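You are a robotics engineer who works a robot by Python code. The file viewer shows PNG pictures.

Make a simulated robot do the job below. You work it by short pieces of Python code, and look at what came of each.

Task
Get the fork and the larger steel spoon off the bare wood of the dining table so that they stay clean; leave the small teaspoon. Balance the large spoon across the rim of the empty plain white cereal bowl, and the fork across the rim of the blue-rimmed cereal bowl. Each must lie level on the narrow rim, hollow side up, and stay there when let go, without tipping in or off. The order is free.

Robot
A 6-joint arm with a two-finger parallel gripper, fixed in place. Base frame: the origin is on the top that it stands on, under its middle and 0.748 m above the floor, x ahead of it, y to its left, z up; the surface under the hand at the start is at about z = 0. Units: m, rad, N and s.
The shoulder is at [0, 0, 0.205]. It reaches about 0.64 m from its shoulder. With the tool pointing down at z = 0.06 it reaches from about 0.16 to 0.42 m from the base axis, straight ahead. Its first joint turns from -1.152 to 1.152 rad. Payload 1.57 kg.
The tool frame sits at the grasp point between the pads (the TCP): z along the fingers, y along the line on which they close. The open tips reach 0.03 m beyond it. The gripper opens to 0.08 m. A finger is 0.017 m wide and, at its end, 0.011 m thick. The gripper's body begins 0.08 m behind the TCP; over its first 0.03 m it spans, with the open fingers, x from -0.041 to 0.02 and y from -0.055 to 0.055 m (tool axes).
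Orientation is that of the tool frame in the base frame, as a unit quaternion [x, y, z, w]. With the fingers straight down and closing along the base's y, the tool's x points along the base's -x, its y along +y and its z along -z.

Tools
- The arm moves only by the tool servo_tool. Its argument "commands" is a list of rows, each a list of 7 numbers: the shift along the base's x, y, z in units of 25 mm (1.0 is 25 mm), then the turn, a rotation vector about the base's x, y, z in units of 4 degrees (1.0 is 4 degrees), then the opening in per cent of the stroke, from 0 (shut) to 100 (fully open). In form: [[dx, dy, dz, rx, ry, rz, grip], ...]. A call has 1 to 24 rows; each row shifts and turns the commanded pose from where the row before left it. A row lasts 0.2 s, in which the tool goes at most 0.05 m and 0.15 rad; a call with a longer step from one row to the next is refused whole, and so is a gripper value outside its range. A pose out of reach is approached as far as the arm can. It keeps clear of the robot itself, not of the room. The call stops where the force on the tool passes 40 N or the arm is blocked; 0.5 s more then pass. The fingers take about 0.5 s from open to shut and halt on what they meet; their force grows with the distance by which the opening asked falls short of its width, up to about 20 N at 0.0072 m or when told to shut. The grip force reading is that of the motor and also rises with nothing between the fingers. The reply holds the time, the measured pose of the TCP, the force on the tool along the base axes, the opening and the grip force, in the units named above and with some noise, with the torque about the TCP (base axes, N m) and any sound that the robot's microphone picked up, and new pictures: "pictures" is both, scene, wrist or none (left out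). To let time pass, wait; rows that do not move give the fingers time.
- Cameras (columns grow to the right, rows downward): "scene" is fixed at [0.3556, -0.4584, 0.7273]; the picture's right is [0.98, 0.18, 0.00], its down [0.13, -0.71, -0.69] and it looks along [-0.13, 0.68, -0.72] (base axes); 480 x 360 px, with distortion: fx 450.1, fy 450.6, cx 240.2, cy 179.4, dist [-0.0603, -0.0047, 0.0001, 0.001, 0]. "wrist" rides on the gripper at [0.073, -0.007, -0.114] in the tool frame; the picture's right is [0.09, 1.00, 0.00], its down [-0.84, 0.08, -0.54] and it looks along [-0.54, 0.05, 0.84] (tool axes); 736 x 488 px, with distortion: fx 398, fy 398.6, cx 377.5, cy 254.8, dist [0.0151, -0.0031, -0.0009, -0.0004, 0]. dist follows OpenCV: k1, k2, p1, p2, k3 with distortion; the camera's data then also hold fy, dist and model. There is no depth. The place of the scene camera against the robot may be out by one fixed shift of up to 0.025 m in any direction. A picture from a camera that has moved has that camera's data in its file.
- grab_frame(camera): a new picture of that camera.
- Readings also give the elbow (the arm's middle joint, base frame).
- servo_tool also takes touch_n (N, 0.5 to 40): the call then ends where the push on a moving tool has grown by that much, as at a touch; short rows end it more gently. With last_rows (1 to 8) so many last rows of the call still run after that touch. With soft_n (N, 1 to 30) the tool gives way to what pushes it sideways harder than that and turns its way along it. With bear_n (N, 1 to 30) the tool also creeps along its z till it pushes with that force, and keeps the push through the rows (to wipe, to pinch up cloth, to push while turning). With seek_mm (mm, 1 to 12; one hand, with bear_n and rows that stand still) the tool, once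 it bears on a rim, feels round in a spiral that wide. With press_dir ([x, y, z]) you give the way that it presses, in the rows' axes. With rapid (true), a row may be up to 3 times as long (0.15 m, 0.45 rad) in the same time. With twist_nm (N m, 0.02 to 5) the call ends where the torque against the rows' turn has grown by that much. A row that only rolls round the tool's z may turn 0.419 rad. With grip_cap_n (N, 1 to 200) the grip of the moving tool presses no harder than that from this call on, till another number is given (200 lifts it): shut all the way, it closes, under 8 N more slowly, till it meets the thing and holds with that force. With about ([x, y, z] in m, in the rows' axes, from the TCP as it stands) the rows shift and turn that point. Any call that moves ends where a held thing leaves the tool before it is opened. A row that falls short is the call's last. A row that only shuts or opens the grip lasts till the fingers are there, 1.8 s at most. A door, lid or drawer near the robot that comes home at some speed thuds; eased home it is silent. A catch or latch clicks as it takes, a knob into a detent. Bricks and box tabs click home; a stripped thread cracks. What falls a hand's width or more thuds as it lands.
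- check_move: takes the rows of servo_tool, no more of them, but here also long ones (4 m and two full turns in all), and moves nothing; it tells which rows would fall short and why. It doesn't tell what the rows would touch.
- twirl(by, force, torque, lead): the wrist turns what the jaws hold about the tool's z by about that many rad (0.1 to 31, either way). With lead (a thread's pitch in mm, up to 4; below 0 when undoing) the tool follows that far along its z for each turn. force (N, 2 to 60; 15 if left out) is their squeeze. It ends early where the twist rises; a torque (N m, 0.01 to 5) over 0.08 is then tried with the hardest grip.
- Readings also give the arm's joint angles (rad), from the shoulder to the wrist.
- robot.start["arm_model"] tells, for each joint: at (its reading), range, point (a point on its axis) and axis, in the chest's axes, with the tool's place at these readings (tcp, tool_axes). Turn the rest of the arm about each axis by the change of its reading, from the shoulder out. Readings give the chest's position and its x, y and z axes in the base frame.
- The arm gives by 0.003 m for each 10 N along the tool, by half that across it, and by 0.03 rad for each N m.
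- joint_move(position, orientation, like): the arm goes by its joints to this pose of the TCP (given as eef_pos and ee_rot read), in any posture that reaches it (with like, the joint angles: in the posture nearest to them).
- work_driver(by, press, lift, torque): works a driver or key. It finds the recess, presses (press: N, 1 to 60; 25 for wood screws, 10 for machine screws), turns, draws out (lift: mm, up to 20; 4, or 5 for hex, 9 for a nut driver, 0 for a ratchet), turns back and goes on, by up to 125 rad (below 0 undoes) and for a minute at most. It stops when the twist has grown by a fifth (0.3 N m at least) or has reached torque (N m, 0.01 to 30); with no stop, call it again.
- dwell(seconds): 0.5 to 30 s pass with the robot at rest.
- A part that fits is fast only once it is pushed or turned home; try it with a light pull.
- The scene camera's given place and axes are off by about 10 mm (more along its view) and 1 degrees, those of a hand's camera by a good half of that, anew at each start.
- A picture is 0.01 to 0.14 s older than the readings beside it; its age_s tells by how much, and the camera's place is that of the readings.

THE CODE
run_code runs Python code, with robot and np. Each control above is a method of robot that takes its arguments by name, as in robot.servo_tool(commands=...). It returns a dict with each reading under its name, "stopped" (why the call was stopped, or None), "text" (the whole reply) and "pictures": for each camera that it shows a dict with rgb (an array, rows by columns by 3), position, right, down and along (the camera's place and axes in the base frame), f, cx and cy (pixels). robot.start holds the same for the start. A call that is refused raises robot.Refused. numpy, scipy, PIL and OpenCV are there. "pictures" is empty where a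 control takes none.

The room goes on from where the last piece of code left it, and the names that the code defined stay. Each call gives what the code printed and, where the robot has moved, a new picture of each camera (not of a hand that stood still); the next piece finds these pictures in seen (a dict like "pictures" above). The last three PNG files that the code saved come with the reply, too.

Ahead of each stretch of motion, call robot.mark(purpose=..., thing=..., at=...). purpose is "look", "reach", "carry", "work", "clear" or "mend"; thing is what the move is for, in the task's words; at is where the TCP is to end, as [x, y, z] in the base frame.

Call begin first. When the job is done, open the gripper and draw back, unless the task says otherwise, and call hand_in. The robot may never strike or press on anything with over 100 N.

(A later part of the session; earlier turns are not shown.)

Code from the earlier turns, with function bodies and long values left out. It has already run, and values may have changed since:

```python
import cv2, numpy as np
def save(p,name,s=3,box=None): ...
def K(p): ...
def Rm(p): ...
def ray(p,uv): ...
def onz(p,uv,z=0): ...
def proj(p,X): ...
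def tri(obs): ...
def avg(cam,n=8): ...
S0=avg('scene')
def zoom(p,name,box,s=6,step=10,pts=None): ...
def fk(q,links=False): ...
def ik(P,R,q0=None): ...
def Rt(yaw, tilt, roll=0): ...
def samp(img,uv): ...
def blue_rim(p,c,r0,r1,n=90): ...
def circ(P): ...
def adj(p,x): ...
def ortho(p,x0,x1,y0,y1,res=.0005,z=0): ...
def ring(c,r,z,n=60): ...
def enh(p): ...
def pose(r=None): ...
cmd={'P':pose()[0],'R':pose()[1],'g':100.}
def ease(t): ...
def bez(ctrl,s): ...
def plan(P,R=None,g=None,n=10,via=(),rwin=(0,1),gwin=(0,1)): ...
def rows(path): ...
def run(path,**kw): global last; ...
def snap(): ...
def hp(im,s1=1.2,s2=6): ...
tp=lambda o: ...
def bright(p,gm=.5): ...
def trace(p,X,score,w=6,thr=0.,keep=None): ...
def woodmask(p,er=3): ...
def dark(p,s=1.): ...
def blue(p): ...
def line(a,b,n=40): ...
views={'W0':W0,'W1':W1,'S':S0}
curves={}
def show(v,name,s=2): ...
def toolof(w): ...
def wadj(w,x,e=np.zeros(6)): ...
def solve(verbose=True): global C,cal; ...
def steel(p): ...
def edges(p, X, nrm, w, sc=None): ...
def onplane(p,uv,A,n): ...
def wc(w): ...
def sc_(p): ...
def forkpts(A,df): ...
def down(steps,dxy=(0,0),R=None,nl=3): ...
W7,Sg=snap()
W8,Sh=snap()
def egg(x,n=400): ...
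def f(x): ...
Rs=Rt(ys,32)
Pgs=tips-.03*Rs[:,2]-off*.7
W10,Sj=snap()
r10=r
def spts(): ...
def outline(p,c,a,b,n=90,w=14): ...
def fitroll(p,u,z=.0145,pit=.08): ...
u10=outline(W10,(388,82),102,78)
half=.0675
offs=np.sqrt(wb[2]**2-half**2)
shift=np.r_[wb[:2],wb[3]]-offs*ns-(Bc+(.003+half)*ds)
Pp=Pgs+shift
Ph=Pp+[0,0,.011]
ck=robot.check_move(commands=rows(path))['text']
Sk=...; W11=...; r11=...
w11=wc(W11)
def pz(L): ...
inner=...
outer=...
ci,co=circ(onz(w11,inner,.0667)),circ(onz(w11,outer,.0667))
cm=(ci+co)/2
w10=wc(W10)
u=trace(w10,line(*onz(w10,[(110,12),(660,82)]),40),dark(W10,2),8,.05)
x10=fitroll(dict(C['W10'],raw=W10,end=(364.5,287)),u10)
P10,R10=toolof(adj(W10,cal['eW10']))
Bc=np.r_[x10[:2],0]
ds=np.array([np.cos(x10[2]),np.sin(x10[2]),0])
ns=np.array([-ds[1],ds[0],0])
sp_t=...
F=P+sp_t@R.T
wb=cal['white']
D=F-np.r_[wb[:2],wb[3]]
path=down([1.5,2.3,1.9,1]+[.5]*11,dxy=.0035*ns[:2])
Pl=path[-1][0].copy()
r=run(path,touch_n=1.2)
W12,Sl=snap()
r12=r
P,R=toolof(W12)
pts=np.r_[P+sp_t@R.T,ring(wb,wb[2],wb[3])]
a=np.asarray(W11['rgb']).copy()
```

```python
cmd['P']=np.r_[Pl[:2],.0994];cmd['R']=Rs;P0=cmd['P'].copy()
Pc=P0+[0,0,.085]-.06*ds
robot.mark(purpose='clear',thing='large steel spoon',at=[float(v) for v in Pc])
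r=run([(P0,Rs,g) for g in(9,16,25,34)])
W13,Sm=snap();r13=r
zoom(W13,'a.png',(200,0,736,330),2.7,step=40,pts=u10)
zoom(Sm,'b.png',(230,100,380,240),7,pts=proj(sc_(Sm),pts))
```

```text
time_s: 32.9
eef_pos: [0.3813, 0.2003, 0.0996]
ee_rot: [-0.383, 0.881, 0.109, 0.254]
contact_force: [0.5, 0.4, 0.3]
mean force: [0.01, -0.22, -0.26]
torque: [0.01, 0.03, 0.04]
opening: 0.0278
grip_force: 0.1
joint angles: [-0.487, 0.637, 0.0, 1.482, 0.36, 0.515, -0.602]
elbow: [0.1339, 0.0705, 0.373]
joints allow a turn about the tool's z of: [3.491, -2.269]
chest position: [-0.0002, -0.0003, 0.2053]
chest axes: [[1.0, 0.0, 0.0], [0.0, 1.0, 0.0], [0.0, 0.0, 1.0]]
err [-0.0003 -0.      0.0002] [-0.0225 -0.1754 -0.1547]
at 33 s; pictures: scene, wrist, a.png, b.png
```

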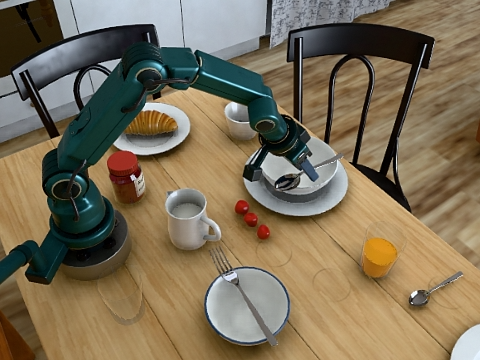

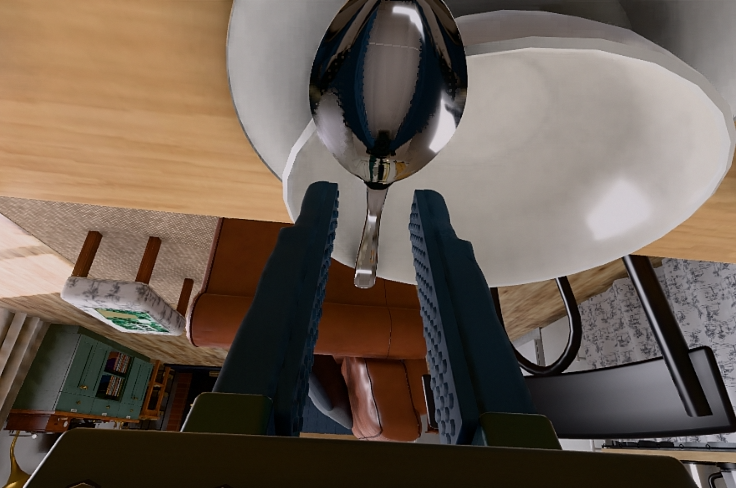

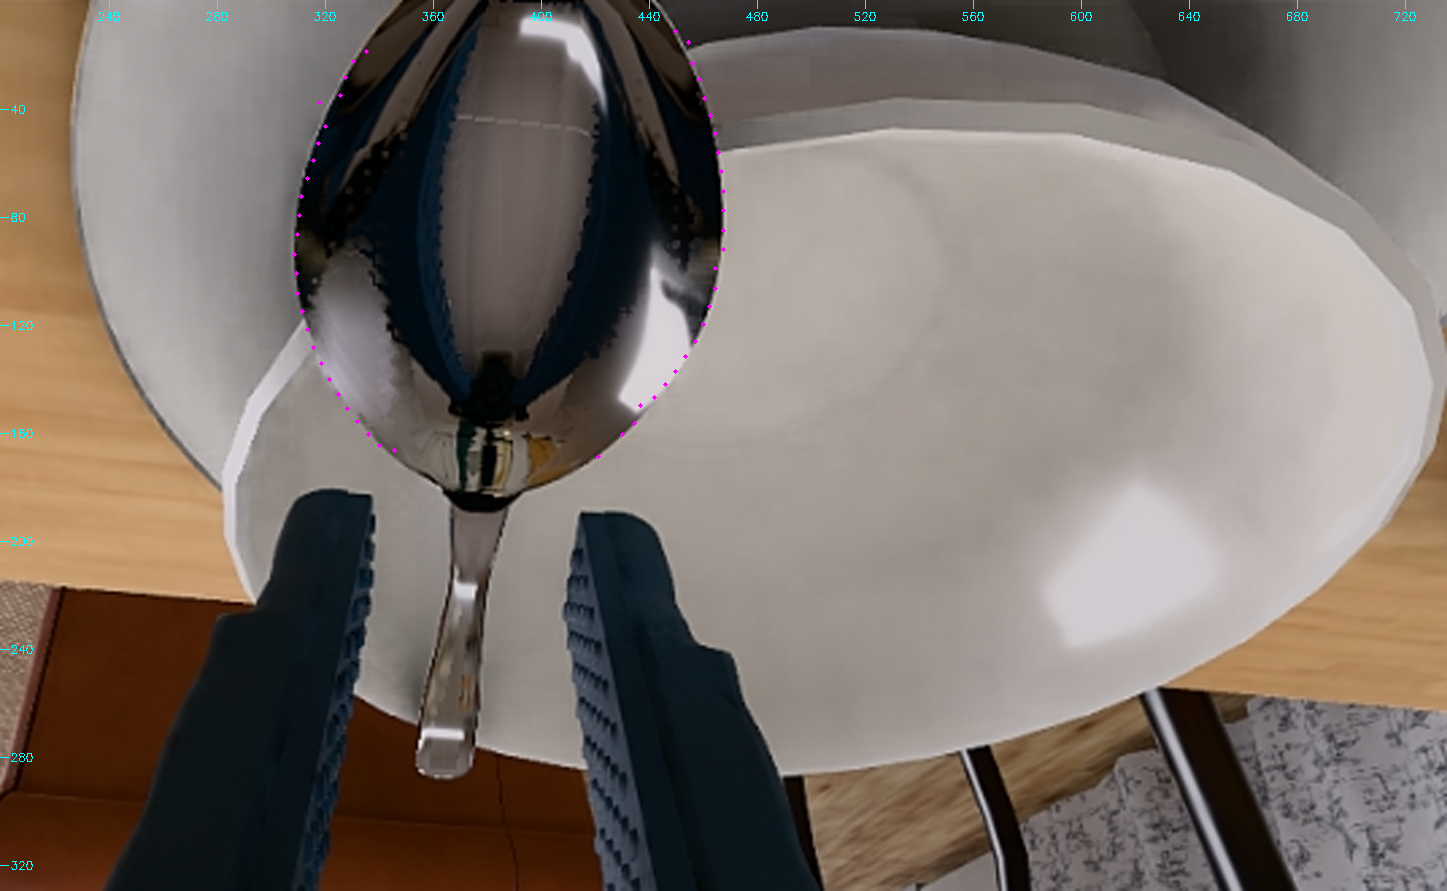

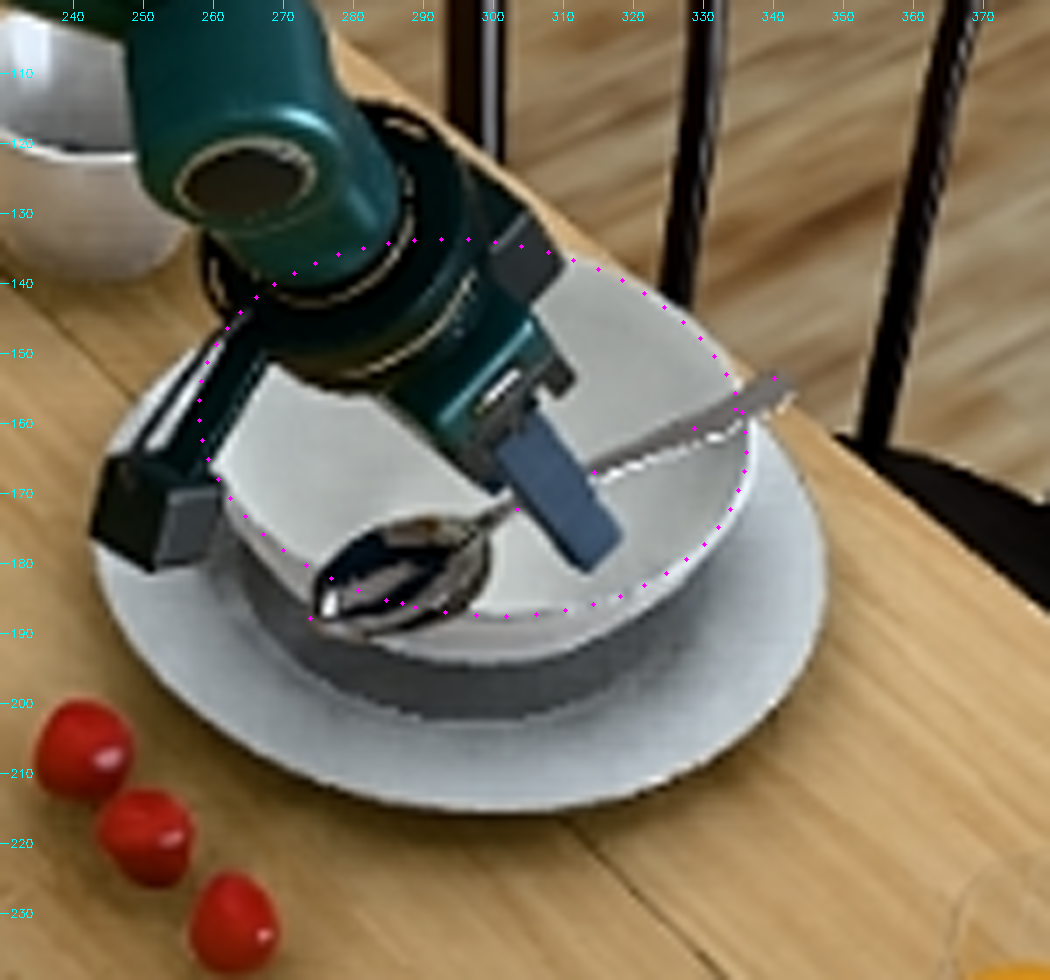

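```python
Pc=P0+[0,0,.11]-.095*ds
path=plan(Pc,Rs,100,n=10,via=[P0+[0,0,.055],Pc+.04*ds-[0,0,.025]],gwin=(.35,.9))
ck=robot.check_move(commands=rows(path))['text'];print(ck,ik(Pc,Rs,r13['joint angles']))
if ck.startswith('every'):
    robot.mark(purpose='clear',thing='large steel spoon',at=[float(v) for v in Pc])
    r=run(path)
    W14,Sn=snap()
    print(robot.dwell(seconds=3)['text'])
    W15,So=snap()
    a=np.asarray(W14['rgb']).copy();a[...,1]=W15['rgb'][...,1]
    zoom(dict(W10,rgb=a),'a.png',(280,0,600,240),4,step=20)
    save(So,'b.png',3)
    a=np.asarray(S0['rgb']).copy();a[...,1]=So['rgb'][...,1];save(dict(rgb=a),'c.png',3)
    print('fork change',np.abs(So['rgb'][240:350,205:285].astype(float)-Sh['rgb'][240:350,205:285]).mean())
```

```text
every row is in reach (array([-0.3517,  0.1249,  0.    ,  1.6884,  0.3263,  0.847 , -0.6277]), np.float64(8.114942692073772e-13))
time_s: 35.6
eef_pos: [0.3167, 0.1308, 0.2089]
ee_rot: [-0.383, 0.882, 0.11, 0.252]
contact_force: [-0.8, -1.1, 0.1]
torque: [-0.01, 0.0, 0.01]
opening: 0.0797
grip_force: 0.0
joint angles: [-0.353, 0.126, 0.0, 1.689, 0.326, 0.845, -0.623]
elbow: [0.0481, 0.0193, 0.426]
joints allow a turn about the tool's z of: [3.491, -2.269]
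chest position: [-0.0002, -0.0003, 0.2053]
chest axes: [[1.0, 0.0, 0.0], [0.0, 1.0, 0.0], [0.0, 0.0, 1.0]]
err [-0.0005  0.0004 -0.0005] [-0.0222  0.0996 -0.1444]
time_s: 38.6
eef_pos: [0.3169, 0.1305, 0.2088]
ee_rot: [-0.383, 0.882, 0.11, 0.252]
contact_force: [-1.0, 0.8, 0.1]
mean force: [0.26, 0.09, 0.1]
torque: [-0.01, -0.01, -0.02]
opening: 0.0797
grip_force: 0.1
joint angles: [-0.351, 0.126, 0.0, 1.689, 0.328, 0.846, -0.625]
elbow: [0.0493, 0.0209, 0.4287]
chest position: [-0.0002, -0.0003, 0.2053]
chest axes: [[1.0, 0.0, 0.0], [0.0, 1.0, 0.0], [0.0, 0.0, 1.0]]
fork change 4.960340909090909
at 39 s; pictures: scene, wrist, a.png, b.png, c.png
```

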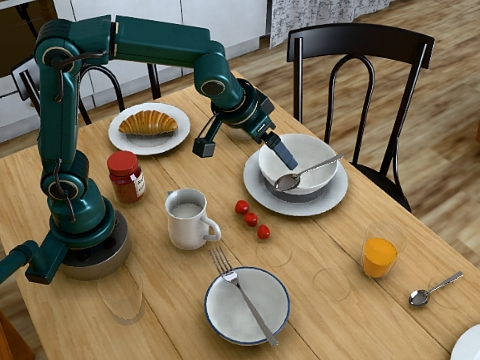

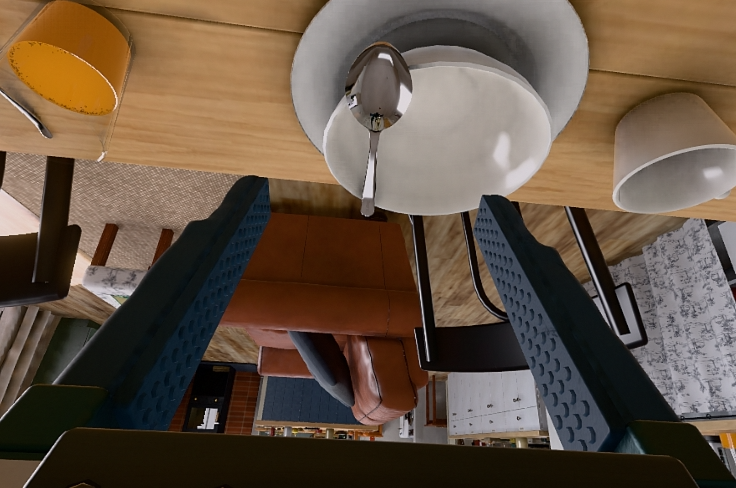

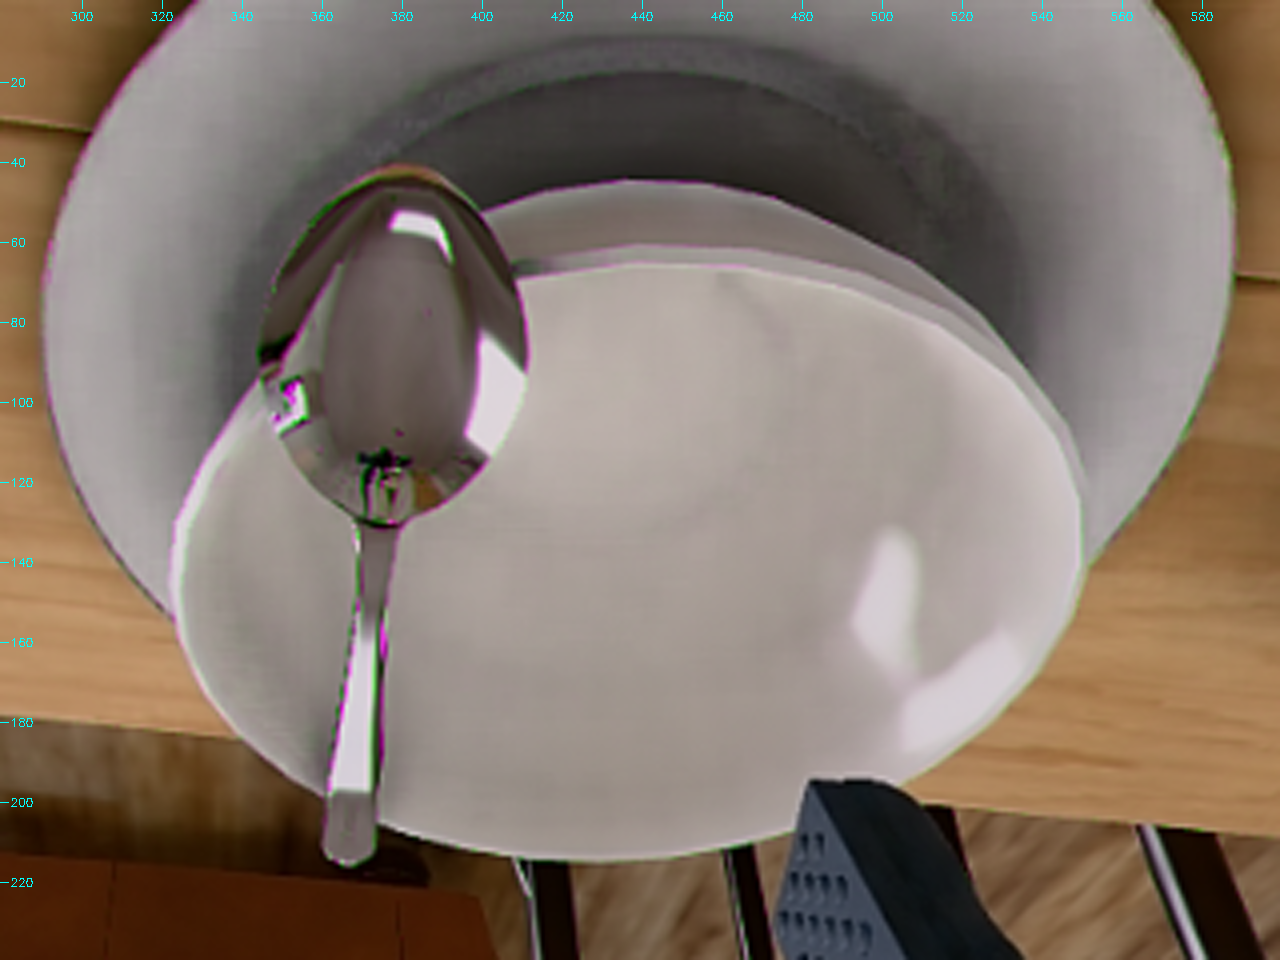

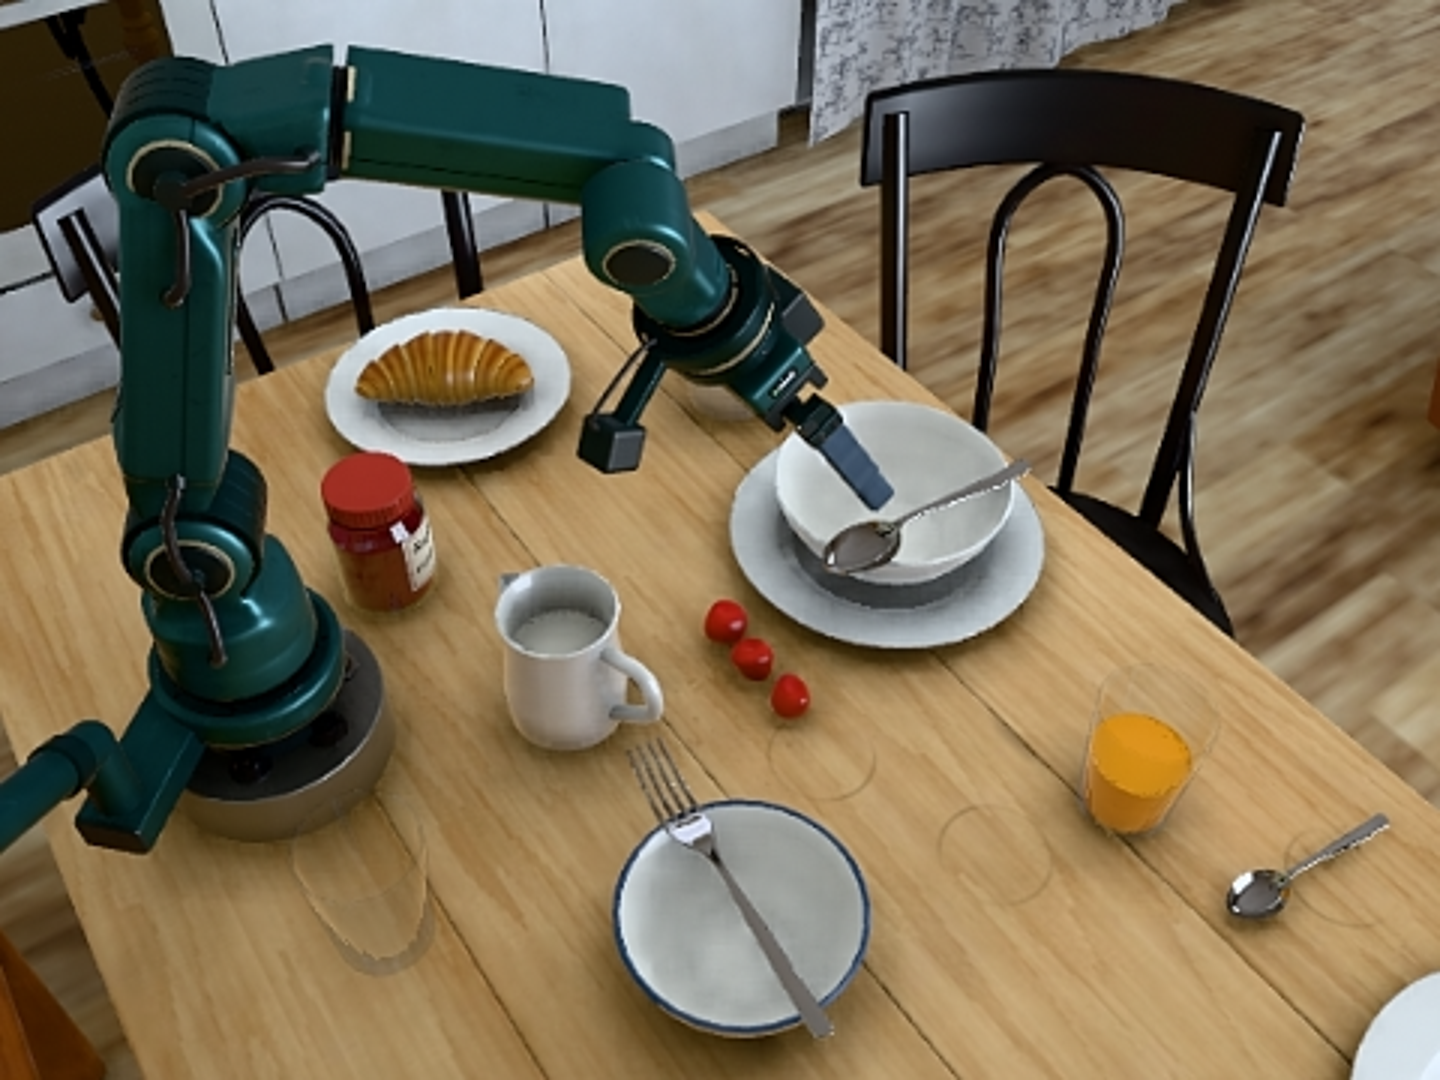

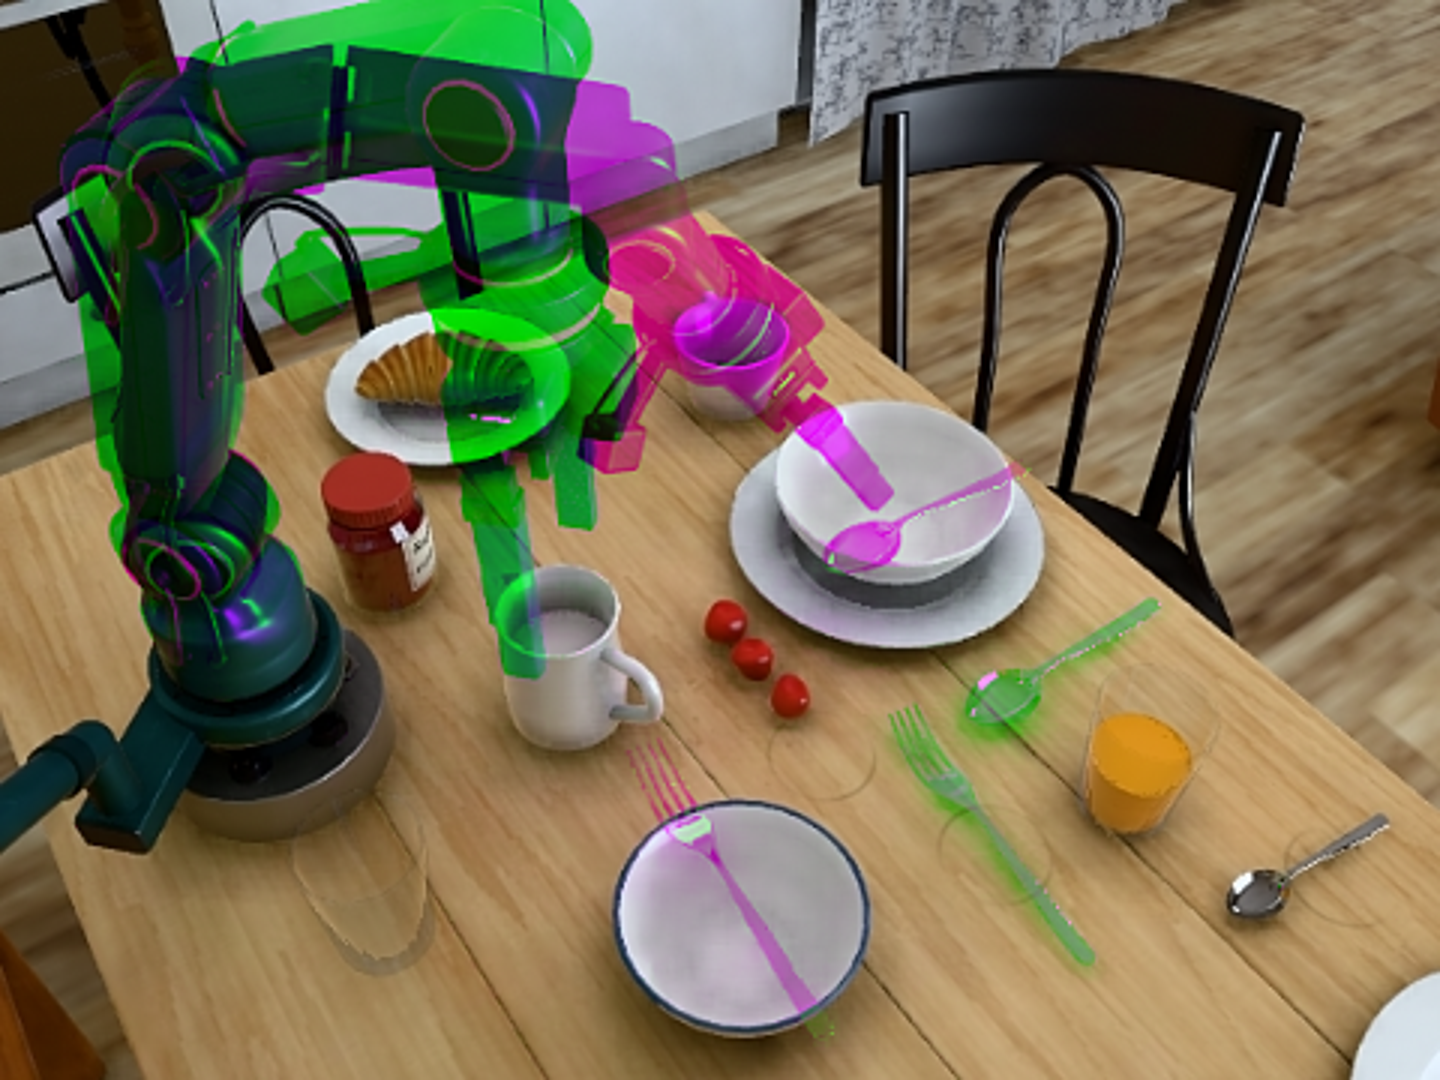

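```python
def shiftof(a,b,box):
    x0,y0,x1,y1=box;A_=hp(np.asarray(a['rgb']),.8,4)[y0:y1,x0:x1].copy();B_=hp(np.asarray(b['rgb']),.8,4)[y0:y1,x0:x1].copy()
    cc,M=cv2.findTransformECC(A_,B_,np.eye(2,3,dtype='f4'),cv2.MOTION_TRANSLATION,(3,100,1e-6),None,1);return round(cc,3),M[:,2]
print('scene spoon',shiftof(Sn,So,(270,172,302,194)),shiftof(Sn,So,(312,150,347,172)),'since release',shiftof(Sm,So,(322,150,347,168)))
print('scene fork',shiftof(Sh,So,(205,243,240,266)),shiftof(Sh,So,(235,285,268,328)))
print('wrist spoon',shiftof(W14,W15,(345,38,415,135)),shiftof(W14,W15,(355,140,385,220)),'bowl',shiftof(W14,W15,(318,105,345,190)),shiftof(W14,W15,(420,40,555,130)))
```

```text
scene spoon (1.0, array([-0.0054,  0.0104], dtype=float32)) (1.0, array([ 0.0016, -0.0001], dtype=float32)) since release (0.999, array([-0.0083,  0.0209], dtype=float32))
scene fork (0.951, array([-0.0901,  0.1013], dtype=float32)) (0.983, array([0.0477, 0.2068], dtype=float32))
wrist spoon (0.967, array([0.9086, 0.4693], dtype=float32)) (0.957, array([0.6156, 0.175 ], dtype=float32)) bowl (0.989, array([0.6921, 0.32  ], dtype=float32)) (0.99, array([0.6098, 0.4004], dtype=float32))
at 39 s; pictures: none, as the robot has not moved
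```

```python
for nm,p in(('17s',Sg),('22s',Sh),('25s',Sj),('29s',Sk),('32s',Sl),('33s',Sm),('36s',Sn)):
    print(nm,shiftof(p,So,(205,243,240,266)) if nm!='17s' else '',shiftof(p,So,(243,297,270,328)),shiftof(p,So,(262,330,284,350)))
a=np.asarray(Sh['rgb']).copy();a[...,1]=So['rgb'][...,1];zoom(dict(rgb=a),'a.png',(195,235,300,355),9)
```

```text
17s  (0.912, array([0.0504, 0.2043], dtype=float32)) (0.999, array([0.0096, 0.0251], dtype=float32))
22s (0.951, array([-0.0901,  0.1013], dtype=float32)) (0.986, array([-0.0386,  0.2529], dtype=float32)) (0.995, array([ 0.0115, -0.017 ], dtype=float32))
25s (0.977, array([-0.0706,  0.0151], dtype=float32)) (0.997, array([-0.0038,  0.1251], dtype=float32)) (0.997, array([ 0.0028, -0.0085], dtype=float32))
29s (0.994, array([-0.0347, -0.0507], dtype=float32)) (0.999, array([0.0161, 0.0235], dtype=float32)) (0.999, array([-0.0202, -0.0218], dtype=float32))
32s (0.994, array([-0.0363, -0.0108], dtype=float32)) (0.999, array([0.0191, 0.0733], dtype=float32)) (1.0, array([-0.0131, -0.0218], dtype=float32))
33s (0.994, array([-0.0364, -0.0306], dtype=float32)) (0.999, array([0.0102, 0.0516], dtype=float32)) (1.0, array([-0.0042, -0.0051], dtype=float32))
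36s (1.0, array([0.0117, 0.0182], dtype=float32)) (1.0, array([0.0205, 0.0287], dtype=float32)) (1.0, array([-0.0069, -0.0014], dtype=float32))
at 39 s; pictures: a.png
```

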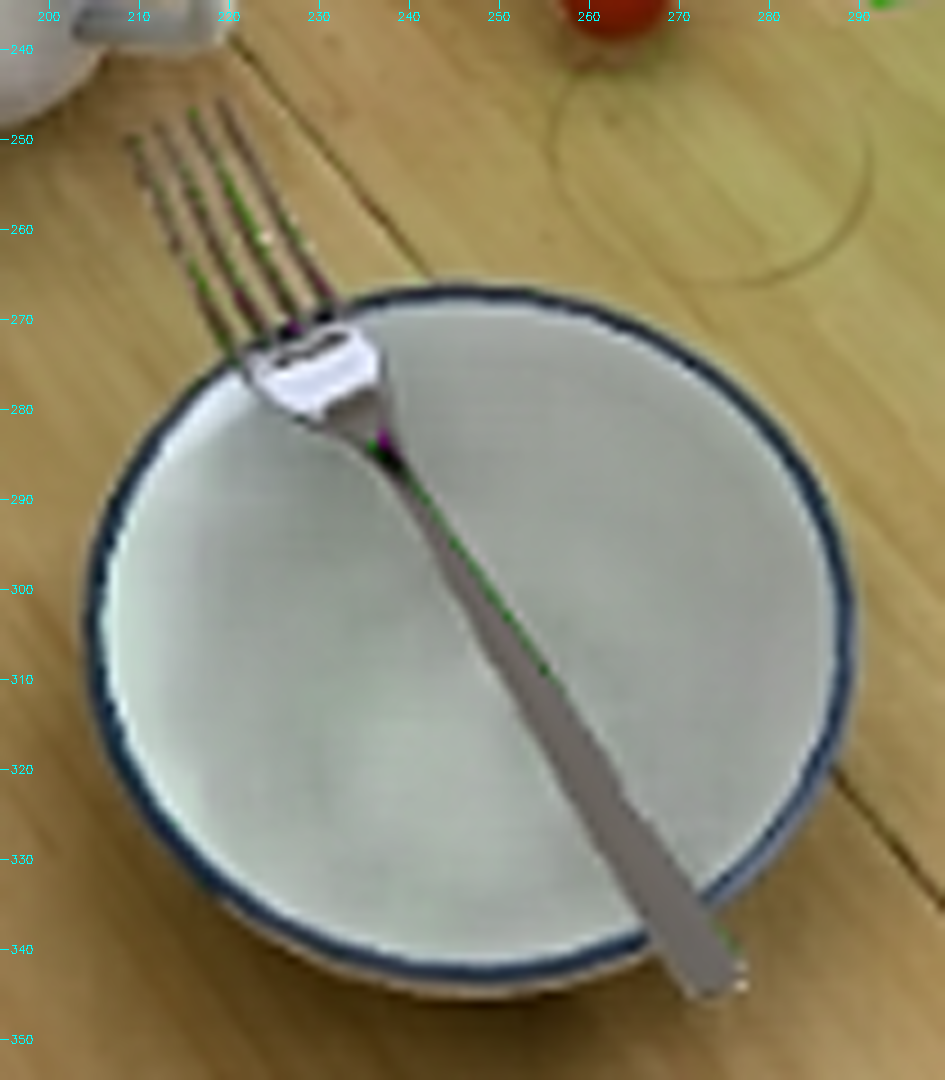

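Request:
hand_in()

```text
Handed in.
```

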